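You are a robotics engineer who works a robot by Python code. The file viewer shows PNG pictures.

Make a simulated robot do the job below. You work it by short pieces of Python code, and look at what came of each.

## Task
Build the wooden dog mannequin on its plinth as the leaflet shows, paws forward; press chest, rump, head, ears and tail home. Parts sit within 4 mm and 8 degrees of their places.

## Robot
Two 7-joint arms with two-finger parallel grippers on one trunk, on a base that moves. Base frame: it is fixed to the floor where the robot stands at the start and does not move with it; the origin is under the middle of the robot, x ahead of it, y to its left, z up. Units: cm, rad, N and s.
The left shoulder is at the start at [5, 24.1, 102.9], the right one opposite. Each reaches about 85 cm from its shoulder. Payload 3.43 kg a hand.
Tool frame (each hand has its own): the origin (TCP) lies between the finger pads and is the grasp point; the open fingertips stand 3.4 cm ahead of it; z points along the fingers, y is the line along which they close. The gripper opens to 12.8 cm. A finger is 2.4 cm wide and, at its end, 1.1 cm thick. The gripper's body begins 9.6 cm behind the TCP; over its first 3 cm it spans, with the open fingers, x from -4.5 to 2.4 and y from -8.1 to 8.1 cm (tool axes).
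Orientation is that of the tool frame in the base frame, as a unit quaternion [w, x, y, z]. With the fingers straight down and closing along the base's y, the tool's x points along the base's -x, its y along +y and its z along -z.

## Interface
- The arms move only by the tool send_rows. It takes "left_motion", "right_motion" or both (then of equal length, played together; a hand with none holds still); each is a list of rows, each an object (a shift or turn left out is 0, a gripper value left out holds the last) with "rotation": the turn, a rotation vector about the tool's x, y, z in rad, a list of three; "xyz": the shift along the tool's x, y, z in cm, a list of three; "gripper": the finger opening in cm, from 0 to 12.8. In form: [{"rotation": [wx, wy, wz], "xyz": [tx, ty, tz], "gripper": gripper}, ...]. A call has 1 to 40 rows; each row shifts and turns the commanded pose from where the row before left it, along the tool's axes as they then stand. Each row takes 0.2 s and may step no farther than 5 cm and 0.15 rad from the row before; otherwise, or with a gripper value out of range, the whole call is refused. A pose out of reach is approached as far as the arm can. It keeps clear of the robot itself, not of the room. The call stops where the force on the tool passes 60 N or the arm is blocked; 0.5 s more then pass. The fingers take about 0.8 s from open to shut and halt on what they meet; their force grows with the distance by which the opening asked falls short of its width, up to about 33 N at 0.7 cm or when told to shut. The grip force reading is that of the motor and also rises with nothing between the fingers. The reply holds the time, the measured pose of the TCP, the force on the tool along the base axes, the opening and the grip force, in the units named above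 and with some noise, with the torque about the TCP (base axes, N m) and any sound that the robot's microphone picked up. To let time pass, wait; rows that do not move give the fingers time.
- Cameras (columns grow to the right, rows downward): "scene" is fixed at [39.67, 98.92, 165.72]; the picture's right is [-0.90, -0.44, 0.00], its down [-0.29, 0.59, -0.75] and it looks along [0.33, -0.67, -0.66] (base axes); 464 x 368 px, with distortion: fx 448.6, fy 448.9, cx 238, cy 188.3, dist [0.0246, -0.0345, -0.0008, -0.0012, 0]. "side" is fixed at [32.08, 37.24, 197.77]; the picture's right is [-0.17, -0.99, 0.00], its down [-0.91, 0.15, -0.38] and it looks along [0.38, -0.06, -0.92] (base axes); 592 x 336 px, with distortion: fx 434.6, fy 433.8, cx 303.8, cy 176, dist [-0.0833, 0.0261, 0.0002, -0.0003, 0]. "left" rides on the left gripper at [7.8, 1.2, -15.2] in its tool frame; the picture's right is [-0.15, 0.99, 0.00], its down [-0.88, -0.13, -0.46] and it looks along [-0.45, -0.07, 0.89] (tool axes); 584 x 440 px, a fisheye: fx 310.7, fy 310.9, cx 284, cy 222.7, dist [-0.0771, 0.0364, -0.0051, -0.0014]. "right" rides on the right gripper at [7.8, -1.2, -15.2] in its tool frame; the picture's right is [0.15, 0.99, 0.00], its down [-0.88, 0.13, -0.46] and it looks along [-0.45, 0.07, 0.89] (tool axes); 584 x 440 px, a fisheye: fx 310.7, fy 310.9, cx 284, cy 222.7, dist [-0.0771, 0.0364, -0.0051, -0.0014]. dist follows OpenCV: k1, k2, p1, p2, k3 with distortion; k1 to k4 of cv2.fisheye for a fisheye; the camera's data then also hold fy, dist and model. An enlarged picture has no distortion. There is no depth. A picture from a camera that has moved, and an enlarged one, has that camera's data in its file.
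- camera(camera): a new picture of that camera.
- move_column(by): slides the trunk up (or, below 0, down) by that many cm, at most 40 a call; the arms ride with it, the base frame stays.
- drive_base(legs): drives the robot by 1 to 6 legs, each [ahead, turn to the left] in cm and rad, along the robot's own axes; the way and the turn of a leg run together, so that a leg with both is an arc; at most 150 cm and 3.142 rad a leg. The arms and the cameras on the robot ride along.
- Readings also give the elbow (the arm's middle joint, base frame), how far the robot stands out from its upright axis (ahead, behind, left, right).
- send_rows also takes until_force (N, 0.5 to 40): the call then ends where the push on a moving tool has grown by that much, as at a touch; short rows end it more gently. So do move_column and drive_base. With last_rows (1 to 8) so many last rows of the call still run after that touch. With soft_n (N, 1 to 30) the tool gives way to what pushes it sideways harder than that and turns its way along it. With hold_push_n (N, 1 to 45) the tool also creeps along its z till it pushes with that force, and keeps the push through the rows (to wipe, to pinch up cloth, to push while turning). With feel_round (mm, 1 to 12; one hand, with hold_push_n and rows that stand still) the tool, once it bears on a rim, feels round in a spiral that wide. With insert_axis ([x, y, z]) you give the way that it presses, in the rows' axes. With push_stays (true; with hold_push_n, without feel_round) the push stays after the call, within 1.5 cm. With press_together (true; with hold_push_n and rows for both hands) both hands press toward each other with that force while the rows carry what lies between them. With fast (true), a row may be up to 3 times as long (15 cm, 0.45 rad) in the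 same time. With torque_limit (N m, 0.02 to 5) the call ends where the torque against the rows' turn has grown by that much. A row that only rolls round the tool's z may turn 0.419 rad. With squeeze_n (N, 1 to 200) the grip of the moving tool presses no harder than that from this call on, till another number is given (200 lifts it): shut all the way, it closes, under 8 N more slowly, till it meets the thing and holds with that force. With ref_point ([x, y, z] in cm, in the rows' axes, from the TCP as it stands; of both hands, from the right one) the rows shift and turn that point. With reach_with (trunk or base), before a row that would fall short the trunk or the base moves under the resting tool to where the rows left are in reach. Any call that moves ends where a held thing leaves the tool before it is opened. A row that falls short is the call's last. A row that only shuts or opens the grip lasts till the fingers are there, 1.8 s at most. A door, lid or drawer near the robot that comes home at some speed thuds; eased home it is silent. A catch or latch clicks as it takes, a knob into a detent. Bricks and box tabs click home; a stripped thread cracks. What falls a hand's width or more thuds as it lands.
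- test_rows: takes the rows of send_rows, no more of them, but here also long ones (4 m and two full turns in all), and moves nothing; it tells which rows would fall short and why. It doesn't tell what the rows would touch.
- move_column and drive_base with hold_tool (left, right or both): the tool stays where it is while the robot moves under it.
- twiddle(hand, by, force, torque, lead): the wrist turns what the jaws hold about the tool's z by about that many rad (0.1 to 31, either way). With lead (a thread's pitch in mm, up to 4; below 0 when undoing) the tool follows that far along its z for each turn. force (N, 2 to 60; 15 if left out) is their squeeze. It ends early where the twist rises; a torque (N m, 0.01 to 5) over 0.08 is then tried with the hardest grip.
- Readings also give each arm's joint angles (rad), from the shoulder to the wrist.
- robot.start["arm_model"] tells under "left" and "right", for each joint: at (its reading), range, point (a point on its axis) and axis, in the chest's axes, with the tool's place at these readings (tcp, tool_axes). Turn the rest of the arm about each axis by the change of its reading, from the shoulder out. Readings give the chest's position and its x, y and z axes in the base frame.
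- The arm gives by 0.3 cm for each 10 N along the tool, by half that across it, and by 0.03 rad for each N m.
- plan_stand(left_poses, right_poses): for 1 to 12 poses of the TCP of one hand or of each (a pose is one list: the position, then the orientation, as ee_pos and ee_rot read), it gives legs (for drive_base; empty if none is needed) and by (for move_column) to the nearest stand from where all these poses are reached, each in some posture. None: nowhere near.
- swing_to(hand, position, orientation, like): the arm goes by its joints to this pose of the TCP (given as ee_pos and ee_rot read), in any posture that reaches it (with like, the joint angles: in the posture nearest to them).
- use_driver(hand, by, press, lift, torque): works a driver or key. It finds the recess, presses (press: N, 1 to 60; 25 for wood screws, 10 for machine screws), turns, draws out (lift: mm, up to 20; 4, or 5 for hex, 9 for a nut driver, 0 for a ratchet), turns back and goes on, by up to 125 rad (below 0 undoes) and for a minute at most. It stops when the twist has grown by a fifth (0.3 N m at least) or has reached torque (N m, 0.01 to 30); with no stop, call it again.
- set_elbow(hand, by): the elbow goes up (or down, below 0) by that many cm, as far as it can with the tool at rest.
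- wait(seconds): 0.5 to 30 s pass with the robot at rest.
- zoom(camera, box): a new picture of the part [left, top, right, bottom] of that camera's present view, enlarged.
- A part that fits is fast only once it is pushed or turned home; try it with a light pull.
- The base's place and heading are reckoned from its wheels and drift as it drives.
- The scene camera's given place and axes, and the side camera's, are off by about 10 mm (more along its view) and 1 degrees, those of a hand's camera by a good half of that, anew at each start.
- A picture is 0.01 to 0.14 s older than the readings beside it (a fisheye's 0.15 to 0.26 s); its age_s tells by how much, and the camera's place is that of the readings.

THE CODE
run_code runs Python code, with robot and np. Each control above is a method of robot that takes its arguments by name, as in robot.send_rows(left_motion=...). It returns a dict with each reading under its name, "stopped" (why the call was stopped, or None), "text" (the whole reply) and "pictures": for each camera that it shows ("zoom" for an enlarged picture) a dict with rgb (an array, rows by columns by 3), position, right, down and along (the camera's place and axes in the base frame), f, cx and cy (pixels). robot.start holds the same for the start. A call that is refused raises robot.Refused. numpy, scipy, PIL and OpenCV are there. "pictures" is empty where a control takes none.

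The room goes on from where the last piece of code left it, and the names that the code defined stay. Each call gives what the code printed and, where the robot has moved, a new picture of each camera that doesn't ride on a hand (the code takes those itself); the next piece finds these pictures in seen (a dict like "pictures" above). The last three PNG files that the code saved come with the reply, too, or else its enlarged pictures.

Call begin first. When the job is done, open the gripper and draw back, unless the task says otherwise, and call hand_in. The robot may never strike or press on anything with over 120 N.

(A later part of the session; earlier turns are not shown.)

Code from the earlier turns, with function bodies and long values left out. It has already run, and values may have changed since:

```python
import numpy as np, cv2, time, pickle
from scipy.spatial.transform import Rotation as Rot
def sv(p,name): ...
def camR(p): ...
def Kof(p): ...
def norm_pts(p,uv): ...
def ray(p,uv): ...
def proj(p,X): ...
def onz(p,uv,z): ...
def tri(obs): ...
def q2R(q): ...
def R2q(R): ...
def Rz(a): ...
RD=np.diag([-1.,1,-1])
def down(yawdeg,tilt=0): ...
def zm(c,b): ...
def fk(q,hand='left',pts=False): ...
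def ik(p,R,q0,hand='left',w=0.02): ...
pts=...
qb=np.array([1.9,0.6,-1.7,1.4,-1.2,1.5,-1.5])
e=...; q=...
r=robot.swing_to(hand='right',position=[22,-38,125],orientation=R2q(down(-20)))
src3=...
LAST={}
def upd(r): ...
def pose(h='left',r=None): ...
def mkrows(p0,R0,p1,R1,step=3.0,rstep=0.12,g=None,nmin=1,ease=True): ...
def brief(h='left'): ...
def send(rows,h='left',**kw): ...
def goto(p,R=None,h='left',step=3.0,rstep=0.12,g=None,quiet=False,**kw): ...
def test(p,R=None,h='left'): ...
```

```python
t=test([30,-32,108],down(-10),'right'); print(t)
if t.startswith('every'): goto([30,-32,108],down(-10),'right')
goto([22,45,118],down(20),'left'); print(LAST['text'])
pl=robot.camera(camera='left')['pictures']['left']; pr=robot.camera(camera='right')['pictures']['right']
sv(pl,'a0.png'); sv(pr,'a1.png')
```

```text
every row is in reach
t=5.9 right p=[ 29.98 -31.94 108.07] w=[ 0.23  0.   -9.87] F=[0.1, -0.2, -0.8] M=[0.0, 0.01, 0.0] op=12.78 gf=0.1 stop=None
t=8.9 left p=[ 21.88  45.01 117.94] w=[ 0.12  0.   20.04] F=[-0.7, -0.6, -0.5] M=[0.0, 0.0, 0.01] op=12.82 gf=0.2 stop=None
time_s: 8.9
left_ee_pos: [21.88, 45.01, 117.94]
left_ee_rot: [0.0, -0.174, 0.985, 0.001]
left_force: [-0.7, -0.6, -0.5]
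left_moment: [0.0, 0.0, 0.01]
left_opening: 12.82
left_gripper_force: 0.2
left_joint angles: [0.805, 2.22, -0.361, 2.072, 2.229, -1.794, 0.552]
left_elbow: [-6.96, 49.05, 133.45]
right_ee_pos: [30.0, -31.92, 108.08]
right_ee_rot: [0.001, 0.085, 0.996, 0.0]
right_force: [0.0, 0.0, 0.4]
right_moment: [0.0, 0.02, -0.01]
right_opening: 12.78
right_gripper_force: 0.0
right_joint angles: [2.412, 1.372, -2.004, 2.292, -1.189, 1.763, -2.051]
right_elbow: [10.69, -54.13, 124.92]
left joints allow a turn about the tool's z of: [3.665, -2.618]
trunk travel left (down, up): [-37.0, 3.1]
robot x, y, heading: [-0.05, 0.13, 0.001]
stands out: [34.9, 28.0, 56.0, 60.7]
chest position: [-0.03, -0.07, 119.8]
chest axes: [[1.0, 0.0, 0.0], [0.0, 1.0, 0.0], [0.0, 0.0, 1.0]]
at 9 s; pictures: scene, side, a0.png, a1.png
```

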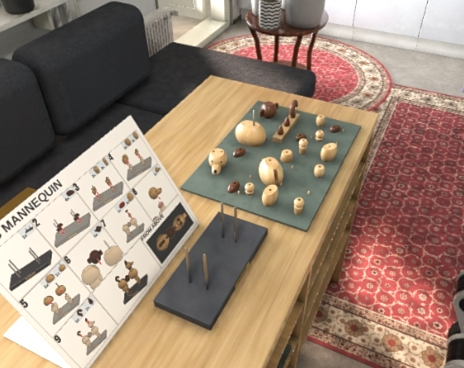

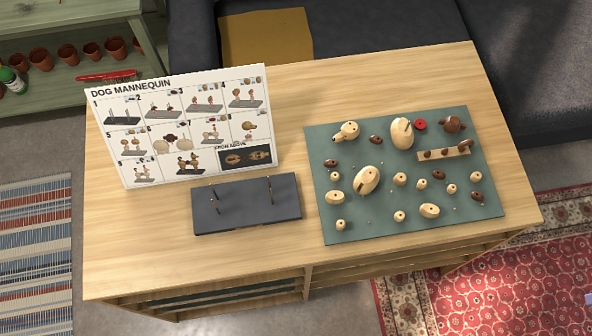

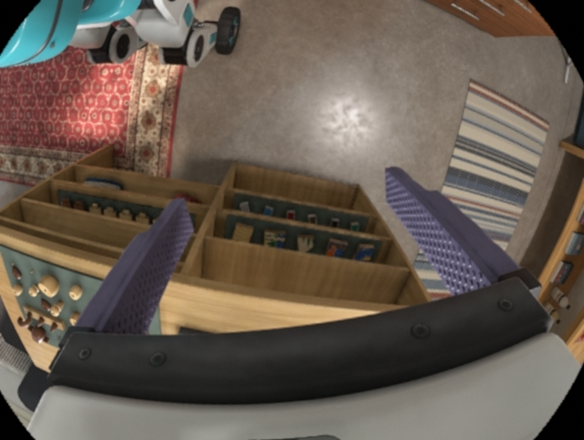

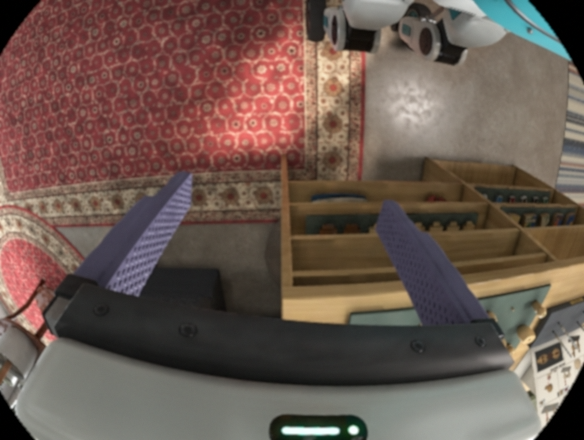

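```python
print(tri([(pl,(178,64)),(pr,(448,64))]), tri([(pl,(100,62)),(pr,(360,51))]))
print(onz(pl,(225,55),8),onz(pl,(238,28),8),onz(pr,(314,40),8))
```

```text
(array([14.365, 12.807, 46.103]), array([0.241, 0.241])) (array([ 14.395, -13.359,  48.791]), array([0.371, 0.371]))
[ 8.385 18.599  8.   ] [-3.91  21.451  8.   ] [  7.192 -20.36    8.   ]
at 9 s; pictures: none, as the robot has not moved
```

```python
r=upd(robot.drive_base(legs=[[0,-0.29],[21,0],[0,-0.09]])); print(r['text'])
```

```text
time_s: 12.3
left_ee_pos: [57.57, 27.68, 117.93]
left_ee_rot: [0.0, 0.013, 1.0, 0.001]
left_force: [0.8, 0.0, -0.3]
left_moment: [-0.01, 0.05, 0.0]
left_opening: 12.82
left_gripper_force: 0.0
left_joint angles: [0.806, 2.22, -0.361, 2.072, 2.229, -1.794, 0.552]
left_elbow: [32.52, 42.19, 133.87]
right_ee_pos: [36.86, -46.87, 107.92]
right_ee_rot: [0.0, 0.271, 0.963, -0.001]
right_force: [0.6, -0.4, -1.0]
right_moment: [-0.01, -0.04, 0.0]
right_opening: 12.78
right_gripper_force: 0.1
right_joint angles: [2.41, 1.372, -2.002, 2.292, -1.19, 1.765, -2.049]
right_elbow: [10.74, -60.52, 125.01]
trunk travel left (down, up): [-36.9, 3.2]
robot x, y, heading: [20.38, -6.14, -0.376]
stands out: [34.9, 28.0, 56.0, 60.7]
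chest position: [20.66, -6.14, 119.77]
chest axes: [[0.9296, -0.3686, 0.0001], [0.3686, 0.9296, 0.0001], [-0.0001, 0.0, 1.0]]
at 12 s; pictures: scene, side
```

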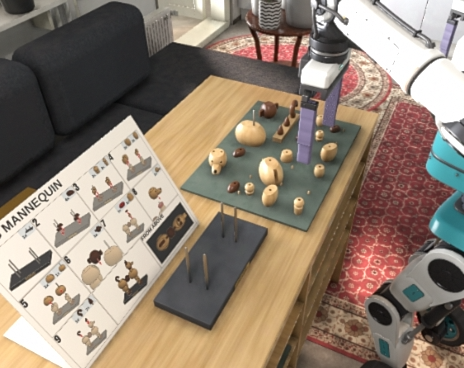

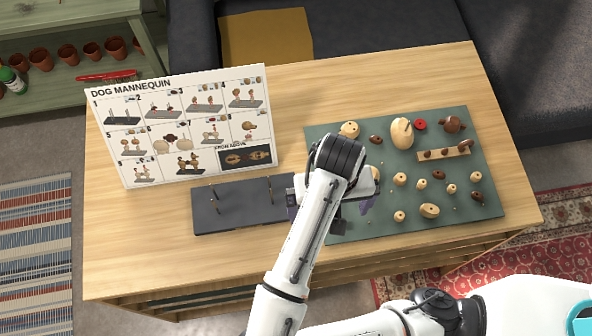

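```python
r=upd(robot.set_elbow(hand='left',by=-8)); print(r['text'])
for n,p in pts.items(): print(n,test(np.array(p)+[0,0,0],down(0)))
for i in range(5):
    r=upd(robot.wait(seconds=0.5)); print(r['left_ee_pos'],r['left_ee_rot'],r['chest position'],r['left_force'],r['left_joint angles'])
for i in range(4):
    c=robot.camera(camera='left'); p=c['pictures']['left']; print(p['position'],p['along'],p['right'])
print(c.keys())
sv(p,'a0.png')
```

```text
time_s: 13.3
left_ee_pos: [57.6, 27.7, 117.92]
left_ee_rot: [0.001, 0.013, 1.0, 0.001]
left_force: [0.7, -0.1, 0.0]
left_moment: [0.02, 0.01, 0.04]
left_opening: 12.82
left_gripper_force: 0.0
left_joint angles: [0.986, 1.984, -0.361, 2.075, 2.131, -2.004, 0.709]
left_elbow: [36.78, 44.36, 127.82]
left hand out of reach, approached as far as the arm can: row 1
right_ee_pos: [36.89, -46.86, 107.93]
right_ee_rot: [0.0, 0.271, 0.963, -0.001]
right_force: [-0.7, 0.0, 0.5]
right_moment: [0.0, -0.03, 0.02]
right_opening: 12.78
right_gripper_force: 0.1
right_joint angles: [2.409, 1.374, -2.004, 2.293, -1.192, 1.761, -2.049]
right_elbow: [11.02, -60.35, 125.32]
trunk travel left (down, up): [-36.9, 3.2]
robot x, y, heading: [20.38, -6.14, -0.376]
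stands out: [34.9, 28.0, 59.6, 60.7]
chest position: [20.72, -6.1, 119.68]
chest axes: [[0.9295, -0.3687, -0.0001], [0.3687, 0.9295, -0.0002], [0.0001, 0.0001, 1.0]]
waist left hand would fall short: row 12, 13, 14, 15 (row 12: joint 1, 2 at its end (1 is at the shoulder); short by 2.0 cm and 0.0 rad; another posture of the arm reaches the last pose; with reach_with the robot looks for a place from which the rows are in reach)
head every row is in reach
near1 every row is in reach
near2 every row is in reach
near3 left hand would fall short: row 11, 12, 13 (row 11: joint 1, 2 at its end (1 is at the shoulder); short by 0.4 cm and 0.0 rad; another posture of the arm reaches the last pose; with reach_with the robot looks for a place from which the rows are in reach)
rear every row is in reach
rearhi every row is in reach
fronthi every row is in reach
[57.58, 27.68, 117.94] [0.0, 0.013, 1.0, 0.001] [20.71, -6.11, 119.68] [0.5, -0.6, -0.5] [0.983, 1.984, -0.36, 2.073, 2.133, -2.004, 0.707]
[57.59, 27.68, 117.93] [0.0, 0.013, 1.0, 0.001] [20.71, -6.11, 119.68] [-0.5, 0.4, -0.8] [0.983, 1.984, -0.36, 2.073, 2.133, -2.004, 0.707]
[57.58, 27.68, 117.93] [0.0, 0.013, 1.0, 0.001] [20.71, -6.11, 119.68] [0.7, 0.6, 0.4] [0.983, 1.984, -0.36, 2.073, 2.133, -2.004, 0.707]
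[57.58, 27.68, 117.93] [0.0, 0.013, 1.0, 0.001] [20.71, -6.11, 119.68] [-0.2, 0.7, 0.3] [0.983, 1.984, -0.36, 2.073, 2.133, -2.004, 0.707]
[57.59, 27.68, 117.93] [0.0, 0.013, 1.0, 0.001] [20.71, -6.11, 119.68] [-0.4, 0.5, 0.9] [0.983, 1.984, -0.36, 2.073, 2.133, -2.004, 0.707]
[ 49.77  29.01 133.08] [ 0.45  -0.076 -0.89 ] [0.174 0.985 0.003]
[ 49.77  29.01 133.08] [ 0.45  -0.076 -0.89 ] [0.174 0.985 0.003]
[ 49.77  29.01 133.08] [ 0.45  -0.076 -0.89 ] [0.174 0.985 0.003]
[ 49.77  29.01 133.08] [ 0.45  -0.076 -0.89 ] [0.174 0.985 0.003]
dict_keys(['stopped', 'text', 'taken', 'pictures'])
at 16 s; pictures: scene, side, a0.png
```

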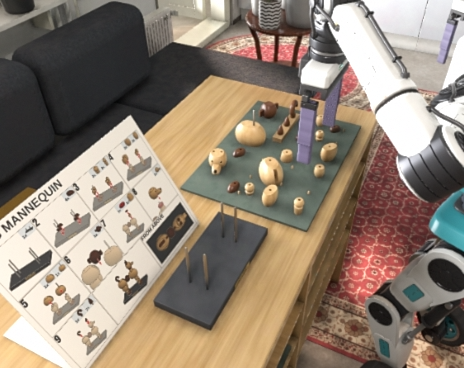

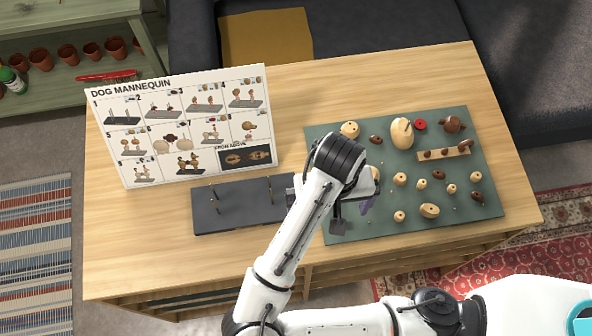

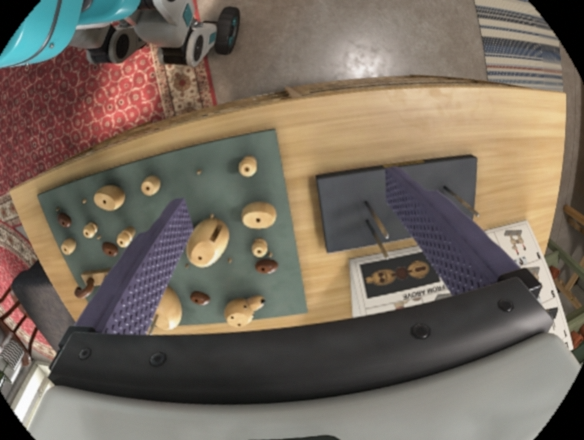

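```python
goto([68,15,112],down(0))
CH=np.array(LAST['chest position']); CR=np.array(LAST['chest axes']).T
def ikw(p,R,q0): return ik(CR.T@(np.array(p)-CH),CR.T@R,np.array(q0,float))
q,e=ikw([68,15,112],down(0),[2.0,1.0,-1.85,1.8,1.7,-1.6,0.8]); print(q,e,LAST['left_joint angles'])
r=upd(robot.swing_to(hand='left',position=[68,15,112],orientation=R2q(down(0)),like=[float(x) for x in q])); print(r['text'])
for n,p in pts.items(): print(n,test(np.array(p)+[0,0,0],down(0)))
```

```text
t=17.8 left p=[ 67.96  14.89 112.  ] w=[ 0.   -0.23 -0.11] F=[-0.2, 0.0, 0.4] M=[0.01, -0.04, 0.02] op=12.82 gf=0.0 stop=None
[ 2.198  1.309 -1.755  1.961  1.888 -1.897  1.067] 1.2279887370406793e-05 [-0.11, 2.169, 0.284, 1.963, 2.171, -1.47, 0.86]
time_s: 22.5
left_ee_pos: [68.15, 14.98, 111.92]
left_ee_rot: [0.0, -0.001, 1.0, 0.001]
left_force: [-0.3, 0.0, -0.3]
left_moment: [-0.01, 0.01, 0.02]
left_opening: 12.82
left_gripper_force: 0.0
left_joint angles: [2.075, 1.312, -1.613, 1.962, 1.869, -1.93, 1.08]
left_elbow: [53.19, 38.72, 124.43]
right_ee_pos: [36.86, -46.87, 107.93]
right_ee_rot: [0.0, 0.271, 0.963, -0.001]
right_force: [-0.3, -0.8, 0.0]
right_moment: [0.01, 0.0, 0.02]
right_opening: 12.78
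right_gripper_force: 0.1
right_joint angles: [2.4, 1.374, -1.991, 2.292, -1.192, 1.765, -2.049]
right_elbow: [10.83, -60.47, 125.07]
trunk travel left (down, up): [-36.9, 3.2]
robot x, y, heading: [20.38, -6.14, -0.376]
stands out: [41.0, 28.0, 59.8, 60.7]
chest position: [20.65, -6.09, 119.92]
chest axes: [[0.9295, -0.3687, 0.0], [0.3687, 0.9295, 0.0001], [0.0, -0.0001, 1.0]]
waist every row is in reach
head every row is in reach
near1 every row is in reach
near2 every row is in reach
near3 every row is in reach
rear every row is in reach
rearhi left hand would fall short: row 4, 5, 6, 7, 8, 9, 10, 11 (row 4: joint 1, 6 at its end (1 is at the shoulder); short by 1.4 cm and 0.0 rad; another posture of the arm reaches the last pose; with reach_with the robot looks for a place from which the rows are in reach)
fronthi left hand would fall short: row 4, 5, 6, 7, 8 (row 4: joint 1, 6 at its end (1 is at the shoulder); short by 1.8 cm and 0.0 rad; another posture of the arm reaches the last pose; with reach_with the robot looks for a place from which the rows are in reach)
at 22 s; pictures: scene, side
```

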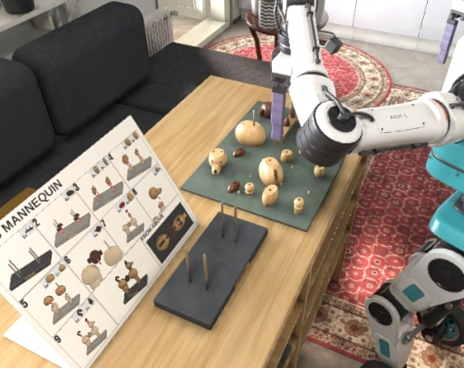

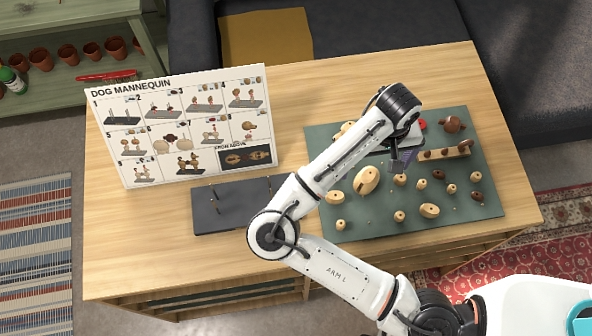

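```python
pts={'waist':(84,-14,95),'waistup':(84,-14,103),'tail':(76,-14,97),'head':(87,15,94),'near1':(60,23,95),'near2':(60,8,94),'near3':(63,-14,93),'rear':(73,53,95),'rearhi':(73,53,112),'fronthi':(71,39,121)}
qa=np.array([0.,2.3,0.2,1.6,2.2,-1.4,0.6])
for bx,by,h,cz in [(20.4,-6.1,-21.5,120),(20.4,-6.1,-30,120),(18.5,-5,-33,120),(18,-5,-38,118),(17,-5,-42,118)]:
    print(bx,by,h,cz)
    Rb=Rz(np.radians(h))
    for n,p in pts.items():
        q,e=ik(Rb.T@(np.array(p)-[bx,by,cz]),Rb.T@RD,qa)
        P=fk(q,pts=True)[2]
        print('  ',n,q,round(e,2),'elbow',Rb@P[3]+[bx,by,cz])
```

```text
20.4 -6.1 -21.5 120
   waist [-1.132  2.546  0.88   1.51   1.963 -0.904  1.093] 8.35 elbow [ 62.647  20.51  130.116]
   waistup [-1.132  2.546  1.081  1.417  1.949 -1.154  1.079] 7.0 elbow [ 62.553  20.349 130.47 ]
   tail [-1.132  2.546  0.992  1.65   1.909 -1.046  1.271] 5.48 elbow [ 62.598  20.411 130.311]
   head [-1.049  2.456  0.387  1.163  2.361 -1.076  0.395] 0.0 elbow [ 61.47   24.115 130.597]
   near1 [ 0.085  2.252 -0.571  2.34   1.862 -0.815  0.794] 0.0 elbow [ 43.06   37.515 138.754]
   near2 [-0.552  2.397  0.227  2.357  1.818 -0.778  1.392] 0.0 elbow [ 54.294  28.706 138.637]
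   near3 [-1.132  2.546  0.974  2.008  1.764 -0.957  1.638] 4.84 elbow [ 62.607  20.426 130.279]
   rear [ 0.006  1.846 -0.595  1.042  2.133 -1.24  -0.335] 0.0 elbow [ 46.44   41.959 127.348]
   rearhi [ 0.044  1.957 -0.229  0.866  1.98  -1.687 -0.359] 0.0 elbow [ 45.832  40.852 131.333]
   fronthi [ 0.212  2.152 -0.144  1.31   2.104 -1.799  0.071] 0.0 elbow [ 41.959  39.339 136.834]
20.4 -6.1 -30 120
   waist [-1.132  2.546  0.799  1.381  2.049 -1.051  1.071] 3.45 elbow [ 66.157  14.053 129.982]
   waistup [-1.132  2.546  1.022  1.265  2.    -1.339  1.06 ] 2.15 elbow [ 66.035  13.862 130.365]
   tail [-1.132  2.546  0.935  1.552  1.959 -1.198  1.295] 0.73 elbow [ 66.086  13.926 130.21 ]
   head [-0.839  2.224  0.229  1.337  2.233 -1.054  0.466] 0.0 elbow [ 62.461  25.585 131.368]
   near1 [ 0.232  2.43  -0.932  2.408  1.936 -0.647  0.654] 0.0 elbow [ 44.065  32.864 142.109]
   near2 [-0.268  2.068 -0.028  2.476  1.639 -1.     1.47 ] 0.0 elbow [ 55.474  32.989 133.689]
   near3 [-1.132  2.546  0.937  1.991  1.773 -1.067  1.754] 0.8 elbow [ 66.085  13.925 130.213]
   rear [ 0.323  1.976 -1.197  1.071  2.394 -1.125 -0.484] 0.0 elbow [ 49.111  38.913 130.211]
   rearhi [ 0.464  2.067 -0.804  0.899  2.086 -1.636 -0.433] 0.0 elbow [ 46.611  38.893 132.678]
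   fronthi [ 0.526  2.276 -0.547  1.363  2.143 -1.772  0.003] 0.0 elbow [ 41.816  37.42  137.556]
18.5 -5 -33 120
   waist [-1.132  2.546  0.752  1.304  2.099 -1.062  1.025] 3.06 elbow [ 65.275  12.78  129.906]
   waistup [-1.132  2.546  0.978  1.177  2.031 -1.354  1.014] 1.78 elbow [ 65.145  12.576 130.287]
   tail [-1.132  2.546  0.895  1.47   1.996 -1.215  1.249] 0.15 elbow [ 65.195  12.64  130.142]
   head [-0.841  2.192  0.216  1.282  2.241 -1.075  0.448] 0.0 elbow [ 62.015  25.266 130.795]
   near1 [ 0.236  2.434 -0.961  2.38   1.967 -0.644  0.644] 0.0 elbow [ 44.012  32.706 142.138]
   near2 [-0.208  2.071 -0.107  2.441  1.662 -0.988  1.445] 0.0 elbow [ 54.869  32.697 133.956]
   near3 [-1.126  2.546  0.902  1.926  1.806 -1.081  1.723] 0.0 elbow [ 65.136  12.67  130.31 ]
   rear [ 0.361  1.976 -1.266  1.035  2.424 -1.131 -0.491] 0.0 elbow [ 49.121  38.736 130.013]
   rearhi [ 0.497  2.067 -0.849  0.858  2.084 -1.644 -0.436] 0.0 elbow [ 46.676  38.824 132.436]
   fronthi [ 0.539  2.284 -0.585  1.332  2.141 -1.773  0.004] 0.0 elbow [ 41.82   37.437 137.538]
18 -5 -38 118
   waist [-1.132  2.546  0.717  1.162  2.171 -1.215  0.962] 0.15 elbow [ 66.168   8.674 127.851]
   waistup [-1.037  2.546  0.804  1.101  2.165 -1.411  0.948] 0.0 elbow [ 65.281   9.235 130.27 ]
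   tail [-0.901  2.546  0.581  1.542  2.202 -1.106  1.175] 0.0 elbow [ 63.988  10.605 133.012]
   head [-0.611  2.055  0.086  1.335  2.136 -1.153  0.479] 0.0 elbow [ 61.508  26.333 128.801]
   near1 [ 0.392  2.541 -1.128  2.388  2.051 -0.697  0.51 ] 0.0 elbow [ 41.72   31.206 141.014]
   near2 [ 0.044  2.263 -0.406  2.487  1.813 -0.841  1.324] 0.0 elbow [ 52.578  29.511 137.247]
   near3 [-0.876  2.546  0.639  2.005  1.966 -0.942  1.671] 0.0 elbow [ 63.644  10.773 133.62 ]
   rear [ 0.598  2.04  -1.474  0.995  2.395 -1.196 -0.525] 0.0 elbow [ 49.059  37.57  128.229]
   rearhi [ 0.628  2.097 -0.933  0.749  2.023 -1.724 -0.502] 0.0 elbow [ 47.988  37.225 130.167]
   fronthi [ 0.63   2.337 -0.669  1.261  2.119 -1.842 -0.049] 0.0 elbow [ 42.491  35.902 135.575]
17 -5 -42 118
   waist [-1.018  2.546  0.456  1.193  2.355 -1.128  0.879] 0.0 elbow [ 65.254   6.439 130.2  ]
   waistup [-0.896  2.546  0.5    1.147  2.357 -1.309  0.869] 0.0 elbow [ 63.983   7.496 132.997]
   tail [-0.788  2.546  0.374  1.58   2.315 -1.023  1.102] 0.0 elbow [ 62.804   8.812 135.065]
   head [-0.437  1.95  -0.034  1.332  2.053 -1.204  0.481] 0.0 elbow [ 61.073  26.555 127.501]
   near1 [ 0.582  2.546 -1.271  2.366  1.97  -0.804  0.52 ] 0.0 elbow [ 39.88   32.394 138.868]
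   near2 [ 0.096  2.383 -0.58   2.493  1.883 -0.718  1.221] 0.02 elbow [ 51.336  26.303 139.811]
   near3 [-0.755  2.546  0.454  2.044  2.039 -0.846  1.617] 0.0 elbow [ 62.298   9.105 135.822]
   rear [ 0.779  2.055 -1.617  0.914  2.351 -1.243 -0.552] 0.0 elbow [ 49.185  36.653 126.941]
   rearhi [ 0.72   2.091 -0.994  0.638  1.96  -1.761 -0.563] 0.0 elbow [ 49.186  35.798 129.203]
   fronthi [ 0.691  2.37  -0.76   1.217  2.102 -1.852 -0.091] 0.0 elbow [ 42.733  34.695 135.312]
at 22 s; pictures: none, as the robot has not moved
```

```python
qb=np.array([2.1,0.7,-2.0,1.3,2.0,-1.5,0.5])
for bx,by,h,cz in [(20.4,-6.1,-21.5,122.5),(25,-8,-8,122.5),(27,-8,0,122.5)]:
    print(bx,by,h,cz)
    Rb=Rz(np.radians(h))
    for n,p in pts.items():
        q,e=ik(Rb.T@(np.array(p)-[bx,by,cz]),Rb.T@RD,qb)
        P=fk(q,pts=True)[2]
        print('  ',n,q,round(e,2),'elbow',Rb@P[3]+[bx,by,cz])
pl=robot.camera(camera='left')['pictures']['left']; sv(pl,'a0.png')
sv(zm('scene',[330,100,464,368]),'a1.png')
```

```text
20.4 -6.1 -21.5 122.5
   waist [ 1.686  0.205 -2.064  0.796  1.99  -1.326  0.886] 0.0 elbow [ 64.06    7.539 125.093]
   waistup [ 1.816  0.209 -2.036  0.795  2.033 -1.458  0.878] 0.0 elbow [ 63.522   7.867 129.087]
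   tail [ 1.846  0.342 -2.097  1.306  1.953 -1.241  1.205] 0.0 elbow [ 64.037  12.063 129.617]
   head [ 1.806  0.885 -2.174  1.152  1.89  -1.257  0.546] 0.0 elbow [ 61.471  28.304 126.261]
   near1 [ 1.895  1.843 -2.     2.331  1.429 -1.546  0.884] 0.0 elbow [ 39.466  44.932 119.615]
   near2 [ 1.955  1.206 -2.196  2.345  1.482 -1.289  1.484] 0.0 elbow [ 55.548  36.483 126.121]
   near3 [ 1.855  0.372 -2.107  1.795  1.757 -1.103  1.682] 0.0 elbow [ 64.055  12.991 129.797]
   rear [ 1.952  1.667 -2.032  1.033  1.582 -1.482 -0.251] 0.0 elbow [ 44.544  43.661 121.231]
   rearhi [ 2.401  1.547 -1.883  0.922  1.254 -1.987 -0.321] 0.0 elbow [ 47.319  42.478 124.038]
   fronthi [ 2.947  1.325 -2.546  1.236  1.691 -1.987  0.166] 4.64 elbow [ 47.877  41.02  130.654]
25 -8 -8 122.5
   waist [ 1.662 -0.073 -2.03   0.706  1.992 -1.348  0.849] 0.0 elbow [ 63.193   6.899 124.433]
   waistup [ 1.796 -0.067 -1.99   0.705  2.047 -1.474  0.84 ] 0.0 elbow [ 62.692   7.113 128.579]
   tail [ 1.826  0.085 -2.04   1.254  1.971 -1.246  1.181] 0.0 elbow [ 63.406  11.823 129.448]
   head [ 1.753  0.621 -2.113  1.113  1.91  -1.257  0.536] 0.0 elbow [ 61.337  28.056 126.242]
   near1 [ 1.979  1.542 -2.138  2.318  1.47  -1.446  0.919] 0.0 elbow [ 40.383  45.436 122.536]
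   near2 [ 1.907  0.917 -2.141  2.319  1.518 -1.215  1.492] 0.0 elbow [ 55.819  35.84  128.146]
   near3 [ 1.841  0.122 -2.047  1.756  1.779 -1.099  1.658] 0.0 elbow [ 63.41   12.969 129.878]
   rear [ 1.939  1.379 -2.205  1.037  1.771 -1.374 -0.244] 0.0 elbow [ 44.849  43.985 124.09 ]
   rearhi [ 2.311  1.294 -2.136  0.926  1.628 -1.805 -0.277] 0.0 elbow [ 45.502  43.117 128.523]
   fronthi [ 2.636  1.239 -2.233  1.371  1.801 -1.987  0.209] 0.0 elbow [ 43.941  42.769 132.053]
27 -8 0 122.5
   waist [ 1.612 -0.313 -2.014  0.478  1.998 -1.402  0.746] 0.0 elbow [ 60.952   4.832 122.825]
   waistup [ 1.753 -0.309 -1.967  0.476  2.051 -1.527  0.739] 0.0 elbow [ 60.634   4.909 126.992]
   tail [ 1.805 -0.096 -2.006  1.151  1.988 -1.267  1.13 ] 0.0 elbow [ 62.049  11.333 128.806]
   head [ 1.715  0.426 -2.073  1.017  1.927 -1.274  0.504] 0.0 elbow [ 60.802  27.321 125.701]
   near1 [ 2.001  1.302 -2.195  2.281  1.52  -1.342  0.949] 0.0 elbow [ 41.394  45.574 125.522]
   near2 [ 1.88   0.729 -2.095  2.263  1.552 -1.185  1.478] 0.0 elbow [ 55.439  35.469 128.932]
   near3 [ 1.836 -0.042 -2.017  1.684  1.811 -1.101  1.607] 0.0 elbow [ 62.051  13.009 129.768]
   rear [ 1.854  1.185 -2.185  1.013  1.852 -1.335 -0.238] 0.0 elbow [ 44.986  44.221 125.08 ]
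   rearhi [ 2.192  1.111 -2.148  0.899  1.781 -1.728 -0.273] 0.0 elbow [ 45.056  43.145 130.508]
   fronthi [ 2.397  1.096 -2.033  1.338  1.854 -1.932  0.208] 0.0 elbow [ 43.336  42.873 133.488]
at 22 s; pictures: a0.png, a1.png
```

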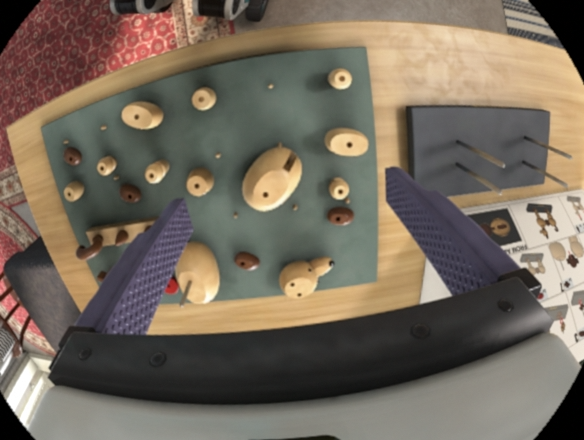

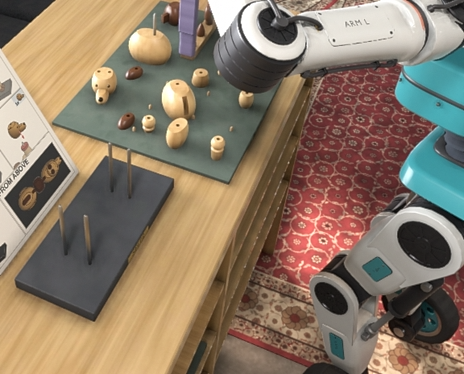

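```python
r=upd(robot.move_column(by=2.6))
r=upd(robot.drive_base(legs=[[6,0],[0,0.33]])); print(r['text'])
CH=np.array(LAST['chest position']); CR=np.array(LAST['chest axes']).T
for n,p in pts.items(): print(n,test(np.array(p)+[0,0,0],down(0)))
```

```text
time_s: 26.9
left_ee_pos: [72.92, 13.17, 114.73]
left_ee_rot: [-0.001, -0.002, 1.0, 0.001]
left_force: [-0.6, -0.5, 0.7]
left_moment: [0.0, 0.0, -0.04]
left_opening: 12.82
left_gripper_force: 0.1
left_joint angles: [2.119, 1.311, -1.658, 1.958, 1.878, -1.923, 1.075]
left_elbow: [57.75, 36.89, 127.14]
right_ee_pos: [41.88, -48.94, 110.54]
right_ee_rot: [0.0, 0.27, 0.963, -0.001]
right_force: [1.2, 0.6, -0.9]
right_moment: [0.0, 0.01, -0.01]
right_opening: 12.78
right_gripper_force: 0.0
right_joint angles: [2.398, 1.372, -1.986, 2.29, -1.189, 1.768, -2.047]
right_elbow: [15.76, -62.3, 127.86]
trunk travel left (down, up): [-39.4, 0.7]
robot x, y, heading: [25.52, -8.3, -0.374]
stands out: [41.0, 28.0, 59.8, 60.7]
chest position: [25.56, -8.1, 122.44]
chest axes: [[0.9299, -0.3679, 0.0], [0.3679, 0.9299, 0.0], [0.0, 0.0, 1.0]]
stops so far: 1
stopped in leg 1: the robot was blocked (the scanner: something stands in the base's way); the commanded pose is now the measured one
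waist every row is in reach
waistup every row is in reach
tail every row is in reach
head every row is in reach
near1 every row is in reach
near2 left hand would fall short: row 7, 8 (row 7: joint 4 at its end (1 is at the shoulder); short by 0.7 cm and 0.0 rad; the last pose is in reach with the trunk moved by -15.0 cm; with reach_with the robot looks for a place from which the rows are in reach)
near3 every row is in reach
rear every row is in reach
rearhi left hand would fall short: row 4, 5, 6, 7, 8, 9, 10, 11 (row 4: joint 1, 6 at its end (1 is at the shoulder); short by 3.8 cm and 0.0 rad; another posture of the arm reaches the last pose; with reach_with the robot looks for a place from which the rows are in reach)
fronthi left hand would fall short: row 3, 4, 5, 6, 7, 8 (row 3: joint 1, 6 at its end (1 is at the shoulder); short by 0.5 cm and 0.0 rad; another posture of the arm reaches the last pose; with reach_with the robot looks for a place from which the rows are in reach)
at 27 s; pictures: scene, side
```

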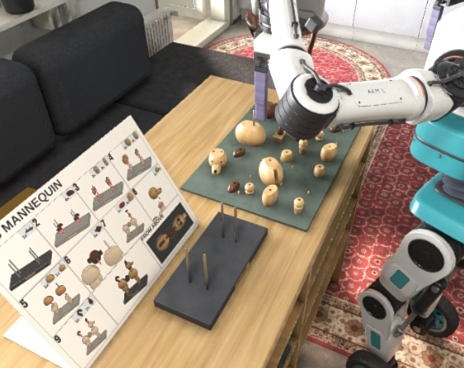

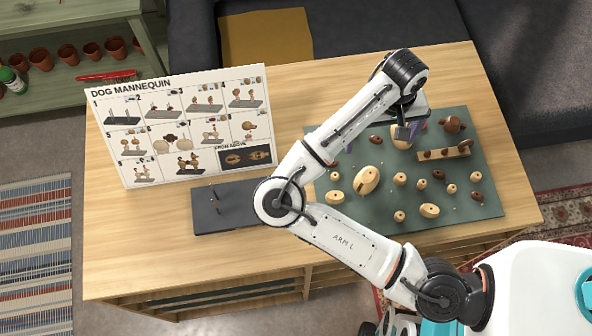

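```python
r=upd(robot.drive_base(legs=[[-1,0],[0,0.30]])); print(r['text'])
CH=np.array(LAST['chest position']); CR=np.array(LAST['chest axes']).T
for n,p in pts.items(): print(n,test(np.array(p)+[0,0,0],down(0)))
```

```text
time_s: 28.8
left_ee_pos: [63.7, 26.3, 114.53]
left_ee_rot: [0.0, -0.15, 0.989, 0.002]
left_force: [-0.4, 0.9, 0.7]
left_moment: [0.03, 0.01, 0.0]
left_opening: 12.82
left_gripper_force: 0.1
left_joint angles: [2.119, 1.311, -1.658, 1.96, 1.878, -1.922, 1.077]
left_elbow: [42.34, 44.76, 127.47]
right_ee_pos: [52.15, -41.96, 110.6]
right_ee_rot: [0.0, 0.125, 0.992, 0.0]
right_force: [0.2, 0.0, -0.5]
right_moment: [0.01, 0.01, 0.02]
right_opening: 12.78
right_gripper_force: 0.1
right_joint angles: [2.398, 1.37, -1.984, 2.288, -1.189, 1.77, -2.049]
right_elbow: [31.06, -62.49, 127.64]
trunk travel left (down, up): [-39.4, 0.7]
robot x, y, heading: [24.42, -7.67, -0.08]
stands out: [41.0, 28.0, 59.8, 60.7]
chest position: [24.62, -7.75, 122.26]
chest axes: [[0.9968, -0.0794, 0.0], [0.0794, 0.9968, 0.0004], [0.0, -0.0004, 1.0]]
stops so far: 1
waist every row is in reach
waistup every row is in reach
tail every row is in reach
head every row is in reach
near1 every row is in reach
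near2 every row is in reach
near3 every row is in reach
rear every row is in reach
rearhi every row is in reach
fronthi every row is in reach
at 29 s; pictures: scene, side
```

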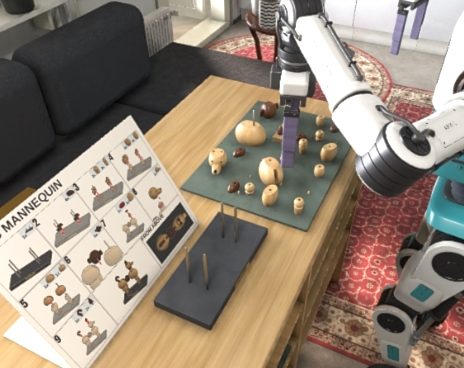

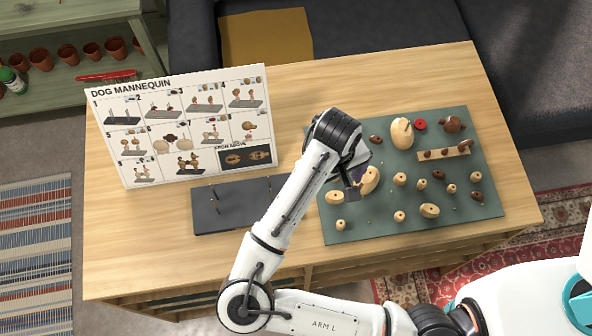

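```python
src4=r'''
def rest(s=0.5): return upd(robot.wait(seconds=s))
def cam(c='left'): return robot.camera(camera=c)['pictures'][c]
def zm(c,b): return robot.zoom(camera=c,box=[int(round(x)) for x in b])['pictures']['zoom']
def zat(full,X,half=40,c='left'):
    u,v=proj(full,X); H,W=full['rgb'].shape[:2]
    u=np.clip(u,half,W-half); v=np.clip(v,half,H-half)
    return zm(c,[u-half,v-half,u+half,v+half])
'''
exec(src4); open('lib4.py','w').write(src4)
goto([70,12,108],down(0)); rest()
f=cam(); sv(f,'a0.png')
z=zat(f,[72.3,13,94.6],50); print({k:v for k,v in z.items() if k!='rgb'},z['rgb'].shape); sv(z,'a1.png')
print({k:v for k,v in f.items() if k!='rgb'})
z=zat(f,[75,21,92],60); sv(z,'a2.png'); print({k:v for k,v in z.items() if k!='rgb'},z['rgb'].shape)
print(LAST['left_ee_pos'],LAST['left_ee_rot'])
```

```text
t=30.8 left p=[ 69.92  11.99 108.08] w=[ 0.11  0.   -0.11] F=[-0.4, 0.6, -0.2] M=[-0.03, 0.03, -0.01] op=12.82 gf=0.0 stop=None
{'position': array([ 61.95,  13.17, 123.26]), 'right': array([0.148, 0.989, 0.   ]), 'down': array([ 0.88 , -0.131,  0.457]), 'along': array([ 0.452, -0.067, -0.889]), 'f': 1726.8, 'cx': 208.1, 'cy': 531.4, 'age_s': 0.176} (584, 584, 3)
{'position': array([ 61.95,  13.17, 123.26]), 'right': array([0.148, 0.989, 0.   ]), 'down': array([ 0.88 , -0.131,  0.457]), 'along': array([ 0.452, -0.067, -0.889]), 'f': 310.7, 'cx': 284.0, 'cy': 222.7, 'fy': 310.9, 'dist': array([-0.077,  0.036, -0.005, -0.001]), 'model': 'fisheye', 'age_s': 0.176}
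{'position': array([ 61.95,  13.17, 123.26]), 'right': array([0.148, 0.989, 0.   ]), 'down': array([ 0.88 , -0.131,  0.457]), 'along': array([ 0.452, -0.067, -0.889]), 'f': 1276.5, 'cx': -111.9, 'cy': 458.4, 'age_s': 0.176} (584, 584, 3)
[69.87, 12.06, 108.19] [0.001, 0.001, 1.0, 0.001]
at 31 s; pictures: scene, side, a0.png, a1.png, a2.png
```

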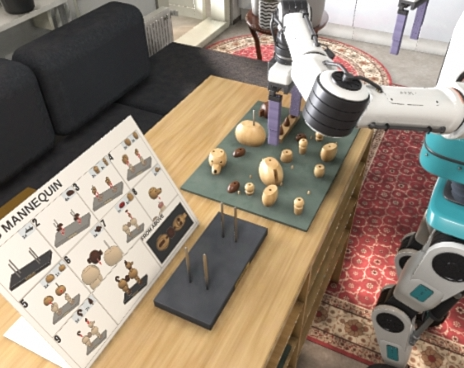

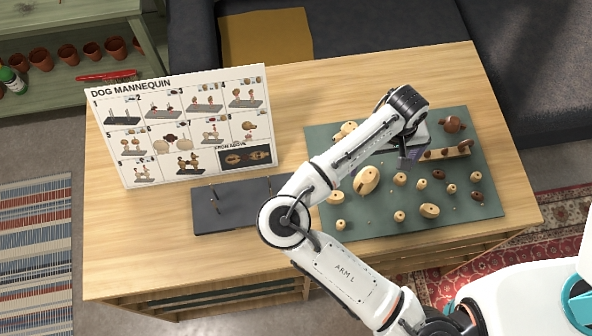

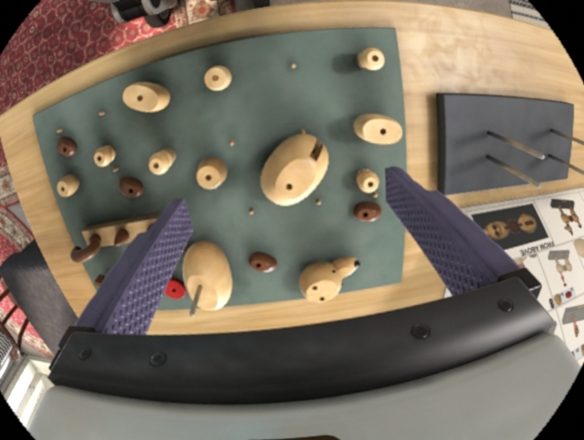

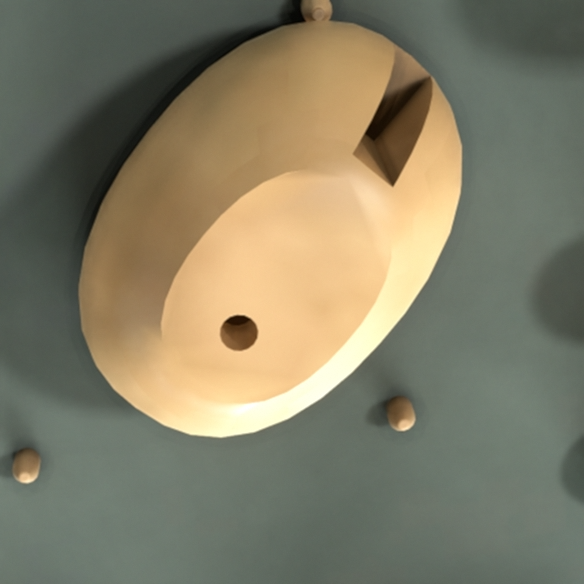

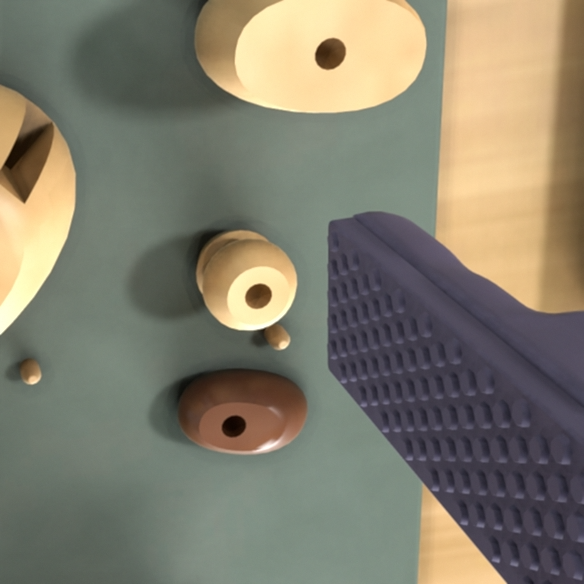

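```python
src5=r'''
from scipy import ndimage as ndi
def gray(p): return p['rgb'].astype(float)@np.array([.45,.4,.15])
def findhole(z,uv,rpx,search=3.0,ratio=0.75):
    g=ndi.gaussian_filter(gray(z),1.0); best=None
    k=int(rpx*3.2)|1
    bg=cv2.morphologyEx(g.astype(np.float32),cv2.MORPH_CLOSE,cv2.getStructuringElement(cv2.MORPH_ELLIPSE,(k,k)))
    m=(g<ratio*bg); lab,n=ndi.label(m)
    for i,s in enumerate(ndi.find_objects(lab)):
        a=ndi.binary_fill_holes(lab[s]==i+1); A=a.sum()
        if not 0.35*np.pi*rpx**2<A<1.7*np.pi*rpx**2: continue
        cs,_=cv2.findContours(np.pad(a,1).astype(np.uint8),cv2.RETR_EXTERNAL,cv2.CHAIN_APPROX_NONE)
        e=cv2.fitEllipse(cs[0]); c=np.array(e[0])+[s[1].start-1,s[0].start-1]
        fill=A/(np.pi*(e[1][0]+1)*(e[1][1]+1)/4)
        if not .93<fill<1.07 or min(e[1])/max(e[1])<0.5: continue
        d=np.linalg.norm(c-uv)
        if d<search*rpx and (best is None or d<best[0]): best=(d,c,e)
    if best is None: return None
    _,c,e=best; th=np.linspace(0,2*np.pi,48,endpoint=False); a=np.radians(e[2])
    B=np.array([[np.cos(a),-np.sin(a)],[np.sin(a),np.cos(a)]])@np.diag(np.array(e[1])/2)
    P=[]; ts=np.linspace(-4,4,41)
    for t in th:
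        v=B@[np.cos(t),np.sin(t)]; u=v/np.linalg.norm(v); L=c+v+ts[:,None]*u
        pr=ndi.map_coordinates(g,[L[:,1],L[:,0]],order=1); gr=np.gradient(pr); gr=np.clip(gr-0.5*gr.max(),0,None)
        if gr.sum()>0: P.append(c+v+u*(gr@ts)/gr.sum())
    e=cv2.fitEllipse(np.array(P,np.float32))
    return np.array(e[0]),np.array(e[1]),np.array(P)
def mosaic(ims,n=4,s=None):
    ims=[i['rgb'] if isinstance(i,dict) else i for i in ims]
    if s: ims=[cv2.resize(i,(s,int(s*i.shape[0]/i.shape[1])),interpolation=cv2.INTER_AREA) for i in ims]
    H=max(i.shape[0] for i in ims); W=max(i.shape[1] for i in ims); n=min(n,len(ims))
    out=np.zeros((H*((len(ims)+n-1)//n),W*n,3),np.uint8)
    for k,i in enumerate(ims): out[k//n*H:k//n*H+i.shape[0],k%n*W:k%n*W+i.shape[1]]=i
    return out
def mark(z,uvs,col=(0,255,0),r=1):
    im=np.ascontiguousarray(z['rgb'] if isinstance(z,dict) else z).copy()
    for u in np.array(uvs).reshape(-1,2):
        if np.all(np.abs(u)<5000): cv2.circle(im,(int(round(u[0]*16)),int(round(u[1]*16))),int(r*16),col,-1,cv2.LINE_AA,4)
    return im
'''
exec(src5); open('lib5.py','w').write(src5)
H0={'shinS1':(74.07,21.83,92.6),'thigh1':(68.05,23.06,94.0),'shinL1':(60.6,23.1,93.9),'rump':(72.35,13.03,94.6),'neck':(70.74,4.69,92.1),'shinL2':(67.86,-0.2,93.8),'thigh2':(60.43,-0.05,94.2),'up1':(60.45,7.71,93.1),'shinS2':(65.53,-7.9,92.8),'up2':(67.7,-15.4,93.0),
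 'paw1':(78.4,21.4,91.0),'paw2':(83.3,7.8,91.1),'paw3':(70.4,-5.67,91.2),'paw4':(63.0,-14.3,91.2),'headA':(87.8,15.05,93.8),'headB':(85.86,14.33,93.8)}
uvs={'shinS1':(370,184),'thigh1':(381,131),'shinL1':(376,61),'rump':(289,186),'neck':(208,177),'shinL2':(157,165),'thigh2':(140,98),'up1':(215,79),'shinS2':(99,158),'up2':(62,187),'paw1':(362,213),'paw2':(259,264),'paw3':(129,188),'paw4':(64,147),'headA':(320,296),'headB':(323,285)}
for n in H0:
    X=onz(f,uvs[n],H0[n][2]); print(n,X,X-np.array(H0[n])); H0[n]=X
```

```text
shinS1 [74.251 20.739 92.6  ] [ 0.181 -1.091  0.   ]
thigh1 [68.192 21.9   94.   ] [ 0.142 -1.16   0.   ]
shinL1 [61.077 22.146 93.9  ] [ 0.477 -0.954  0.   ]
rump [72.574 12.083 94.6  ] [ 0.224 -0.947  0.   ]
neck [71.071  3.496 92.1  ] [ 0.331 -1.194  0.   ]
shinL2 [68.186 -1.287 93.8  ] [ 0.326 -1.087  0.   ]
thigh2 [60.692 -1.234 94.2  ] [ 0.262 -1.184  0.   ]
up1 [60.839  6.589 93.1  ] [ 0.389 -1.121  0.   ]
shinS2 [65.796 -9.323 92.8  ] [ 0.266 -1.423  0.   ]
up2 [ 67.863 -17.014  93.   ] [ 0.163 -1.614  0.   ]
paw1 [78.428 20.014 91.   ] [ 0.028 -1.386  0.   ]
paw2 [83.615  6.747 91.1  ] [ 0.315 -1.053  0.   ]
paw3 [70.723 -7.301 91.2  ] [ 0.323 -1.631  0.   ]
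paw4 [ 63.018 -16.017  91.2  ] [ 0.018 -1.717  0.   ]
headA [87.793 13.876 93.8  ] [-0.007 -1.174  0.   ]
headB [86.063 14.381 93.8  ] [0.203 0.051 0.   ]
at 31 s; pictures: none, as the robot has not moved
```

```python
H0['headB']=H0['headA']+[-1.93,-0.72,0]
OBS=[]; VIEWS=[]
def nop(z): return {k:v for k,v in z.items() if k!='rgb'}
def collect(names=None,maxang=42):
    rest(0.6); f=cam(); ims=[]; vid=len(VIEWS); VIEWS.append((f,dict(LAST)))
    for n,X in H0.items():
        if names and n not in names: continue
        c=(X-f['position'])@camR(f)
        if np.degrees(np.arccos(c[2]/np.linalg.norm(c)))>maxang: continue
        z=zat(f,X,48); uv=proj(z,X); rp=0.33*z['f']/c[2]
        h=findhole(z,uv,rp,search=2.5)
        if h is None: continue
        OBS.append((vid,n,nop(z),h[0],h[2]))
        im=mark(z,np.r_[[h[0]],h[2][::4]]); u,v=h[0].astype(int)
        ims.append(np.pad(im,((50,50),(50,50),(0,0)))[v:v+100,u:u+100])
    print(vid,len(ims)); return ims
t=time.time()
ims=collect(); print(time.time()-t)
for p,R in [([66,2,107],down(0)),([64,-7,106],down(-25))]:
    goto(p,R); ims+=collect()
sv(mosaic(ims,10),'a0.png')
```

```text
0 14
36.10399317741394
t=33.4 left p=[ 66.04   1.95 106.93] w=[-0.11 -0.11  0.  ] F=[0.1, -0.3, 0.2] M=[-0.01, -0.01, 0.02] op=12.82 gf=0.1 stop=None
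1 11
t=35.7 left p=[ 64.02  -6.97 105.92] w=[  0.12   0.12 -25.07] F=[-0.3, 0.2, 0.6] M=[0.0, -0.01, 0.0] op=12.82 gf=0.1 stop=None
2 9
at 36 s; pictures: scene, side, a0.png
```

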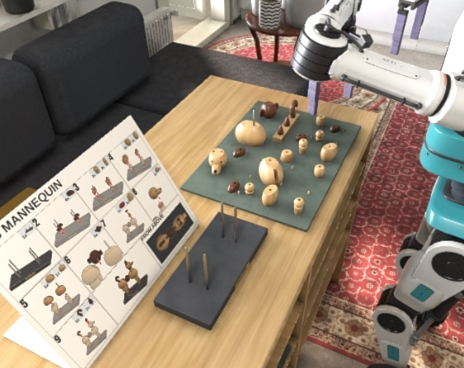

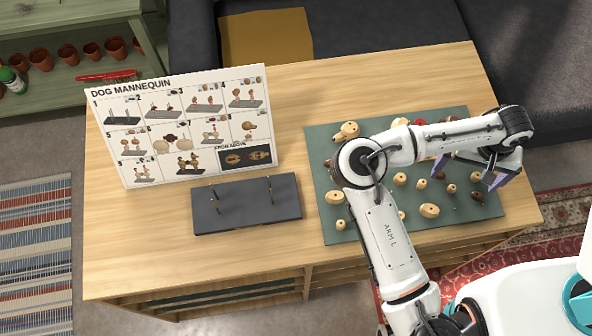

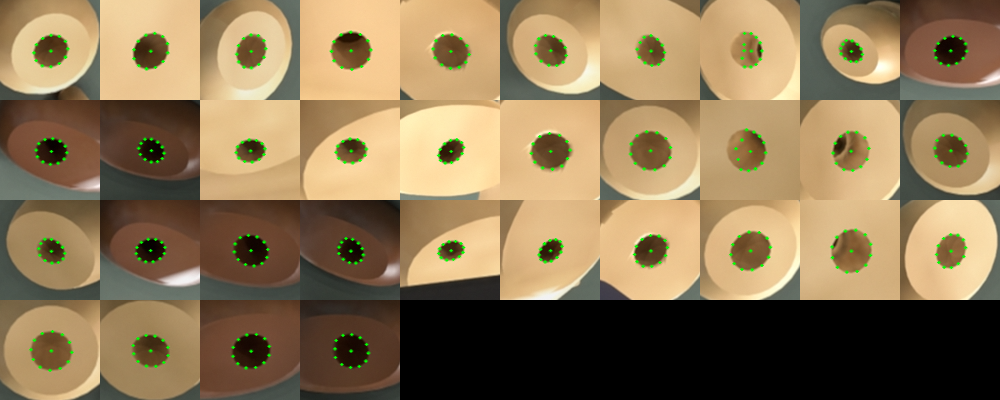

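```python
ims=[]
for p,R in [([68,6,108],down(-70)),([70,14,107],down(-90)),([66,18,106],down(-30,-15)),([68,18,106],down(30)),([68,8,107],down(75))]:
    t=test(p,R)
    if not t.startswith('every'): print(t); continue
    goto(p,R); ims+=collect(maxang=36)
sv(mosaic(ims,10),'a0.png')
```

```text
t=38.5 left p=[ 68.01   6.02 108.13] w=[ -0.37   0.   -69.8 ] F=[0.5, 0.4, 0.1] M=[0.01, -0.02, -0.03] op=12.82 gf=0.0 stop=None
3 9
t=40.5 left p=[ 70.11  14.11 107.08] w=[  0.13  -0.25 -90.  ] F=[0.9, 0.0, -0.4] M=[0.0, -0.02, 0.01] op=12.82 gf=0.1 stop=None
4 6
t=43.5 left p=[ 65.83  17.86 106.02] w=[ -3.95 -14.53 -29.86] F=[0.2, 0.1, -0.2] M=[-0.02, -0.01, -0.01] op=12.82 gf=0.0 stop=None
5 10
t=46.8 left p=[ 68.1   18.1  105.96] w=[-0.12  0.23 29.8 ] F=[-0.6, -0.7, 0.6] M=[-0.01, -0.02, -0.01] op=12.82 gf=0.0 stop=None
6 7
t=49.5 left p=[ 67.89   7.89 107.  ] w=[ 0.25 -0.12 75.14] F=[0.8, -0.1, 0.2] M=[-0.02, -0.03, 0.0] op=12.82 gf=0.1 stop=None
7 9
at 50 s; pictures: scene, side, a0.png
```

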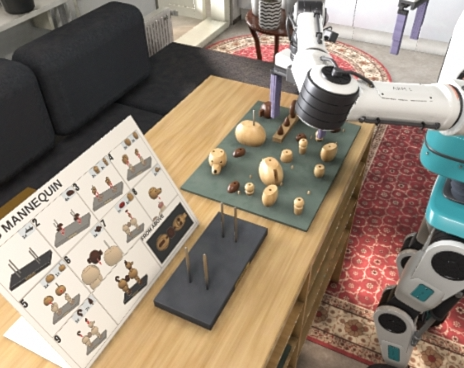

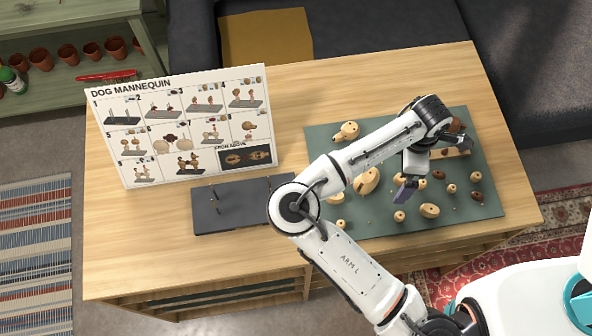

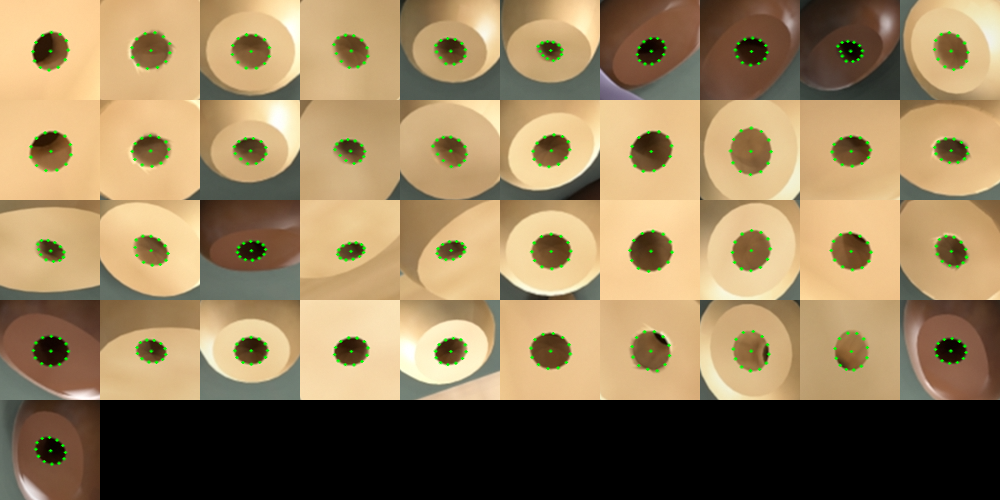

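```python
ims=[]
for p,R in [([70,0,107],down(45,15)),([72,8,107],down(0,-25)),([66,10,108],down(0,20)),([62,14,102],down(0)),([76,14,108],down(0))]:
    t=test(p,R)
    if not t.startswith('every'): print(t); continue
    if p[0]==76: goto([62,14,108],down(0))
    goto(p,R); ims+=collect(maxang=36)
sv(mosaic(ims,10),'a0.png')
```

```text
t=52.0 left p=[ 70.1   -0.01 106.93] w=[-6.25 14.16 44.95] F=[0.5, -0.8, 0.8] M=[0.02, -0.02, 0.01] op=12.82 gf=0.0 stop=None
8 8
t=55.2 left p=[ 72.12   7.91 106.91] w=[  0.35 -24.96  -0.23] F=[-0.2, 0.6, 0.1] M=[0.0, 0.03, 0.01] op=12.82 gf=0.0 stop=None
9 8
t=57.9 left p=[ 65.98  10.   108.04] w=[-0.35 20.04  0.12] F=[-0.5, 0.8, -0.7] M=[0.0, -0.03, -0.01] op=12.82 gf=0.1 stop=None
10 8
t=59.9 left p=[ 61.77  14.04 101.78] w=[0.23 0.   0.  ] F=[0.3, 0.3, 0.3] M=[-0.03, -0.03, -0.02] op=12.82 gf=0.1 stop=None
11 8
t=61.9 left p=[ 62.1   14.08 108.11] w=[-0.23 -0.11 -0.23] F=[-0.1, 0.1, -0.1] M=[0.03, -0.02, -0.02] op=12.82 gf=0.0 stop=None
t=63.8 left p=[ 76.2   13.99 107.82] w=[ 0.   -0.11 -0.23] F=[-0.6, 0.3, -0.7] M=[0.0, -0.04, 0.03] op=12.82 gf=0.0 stop=None
12 8
at 64 s; pictures: scene, side, a0.png
```

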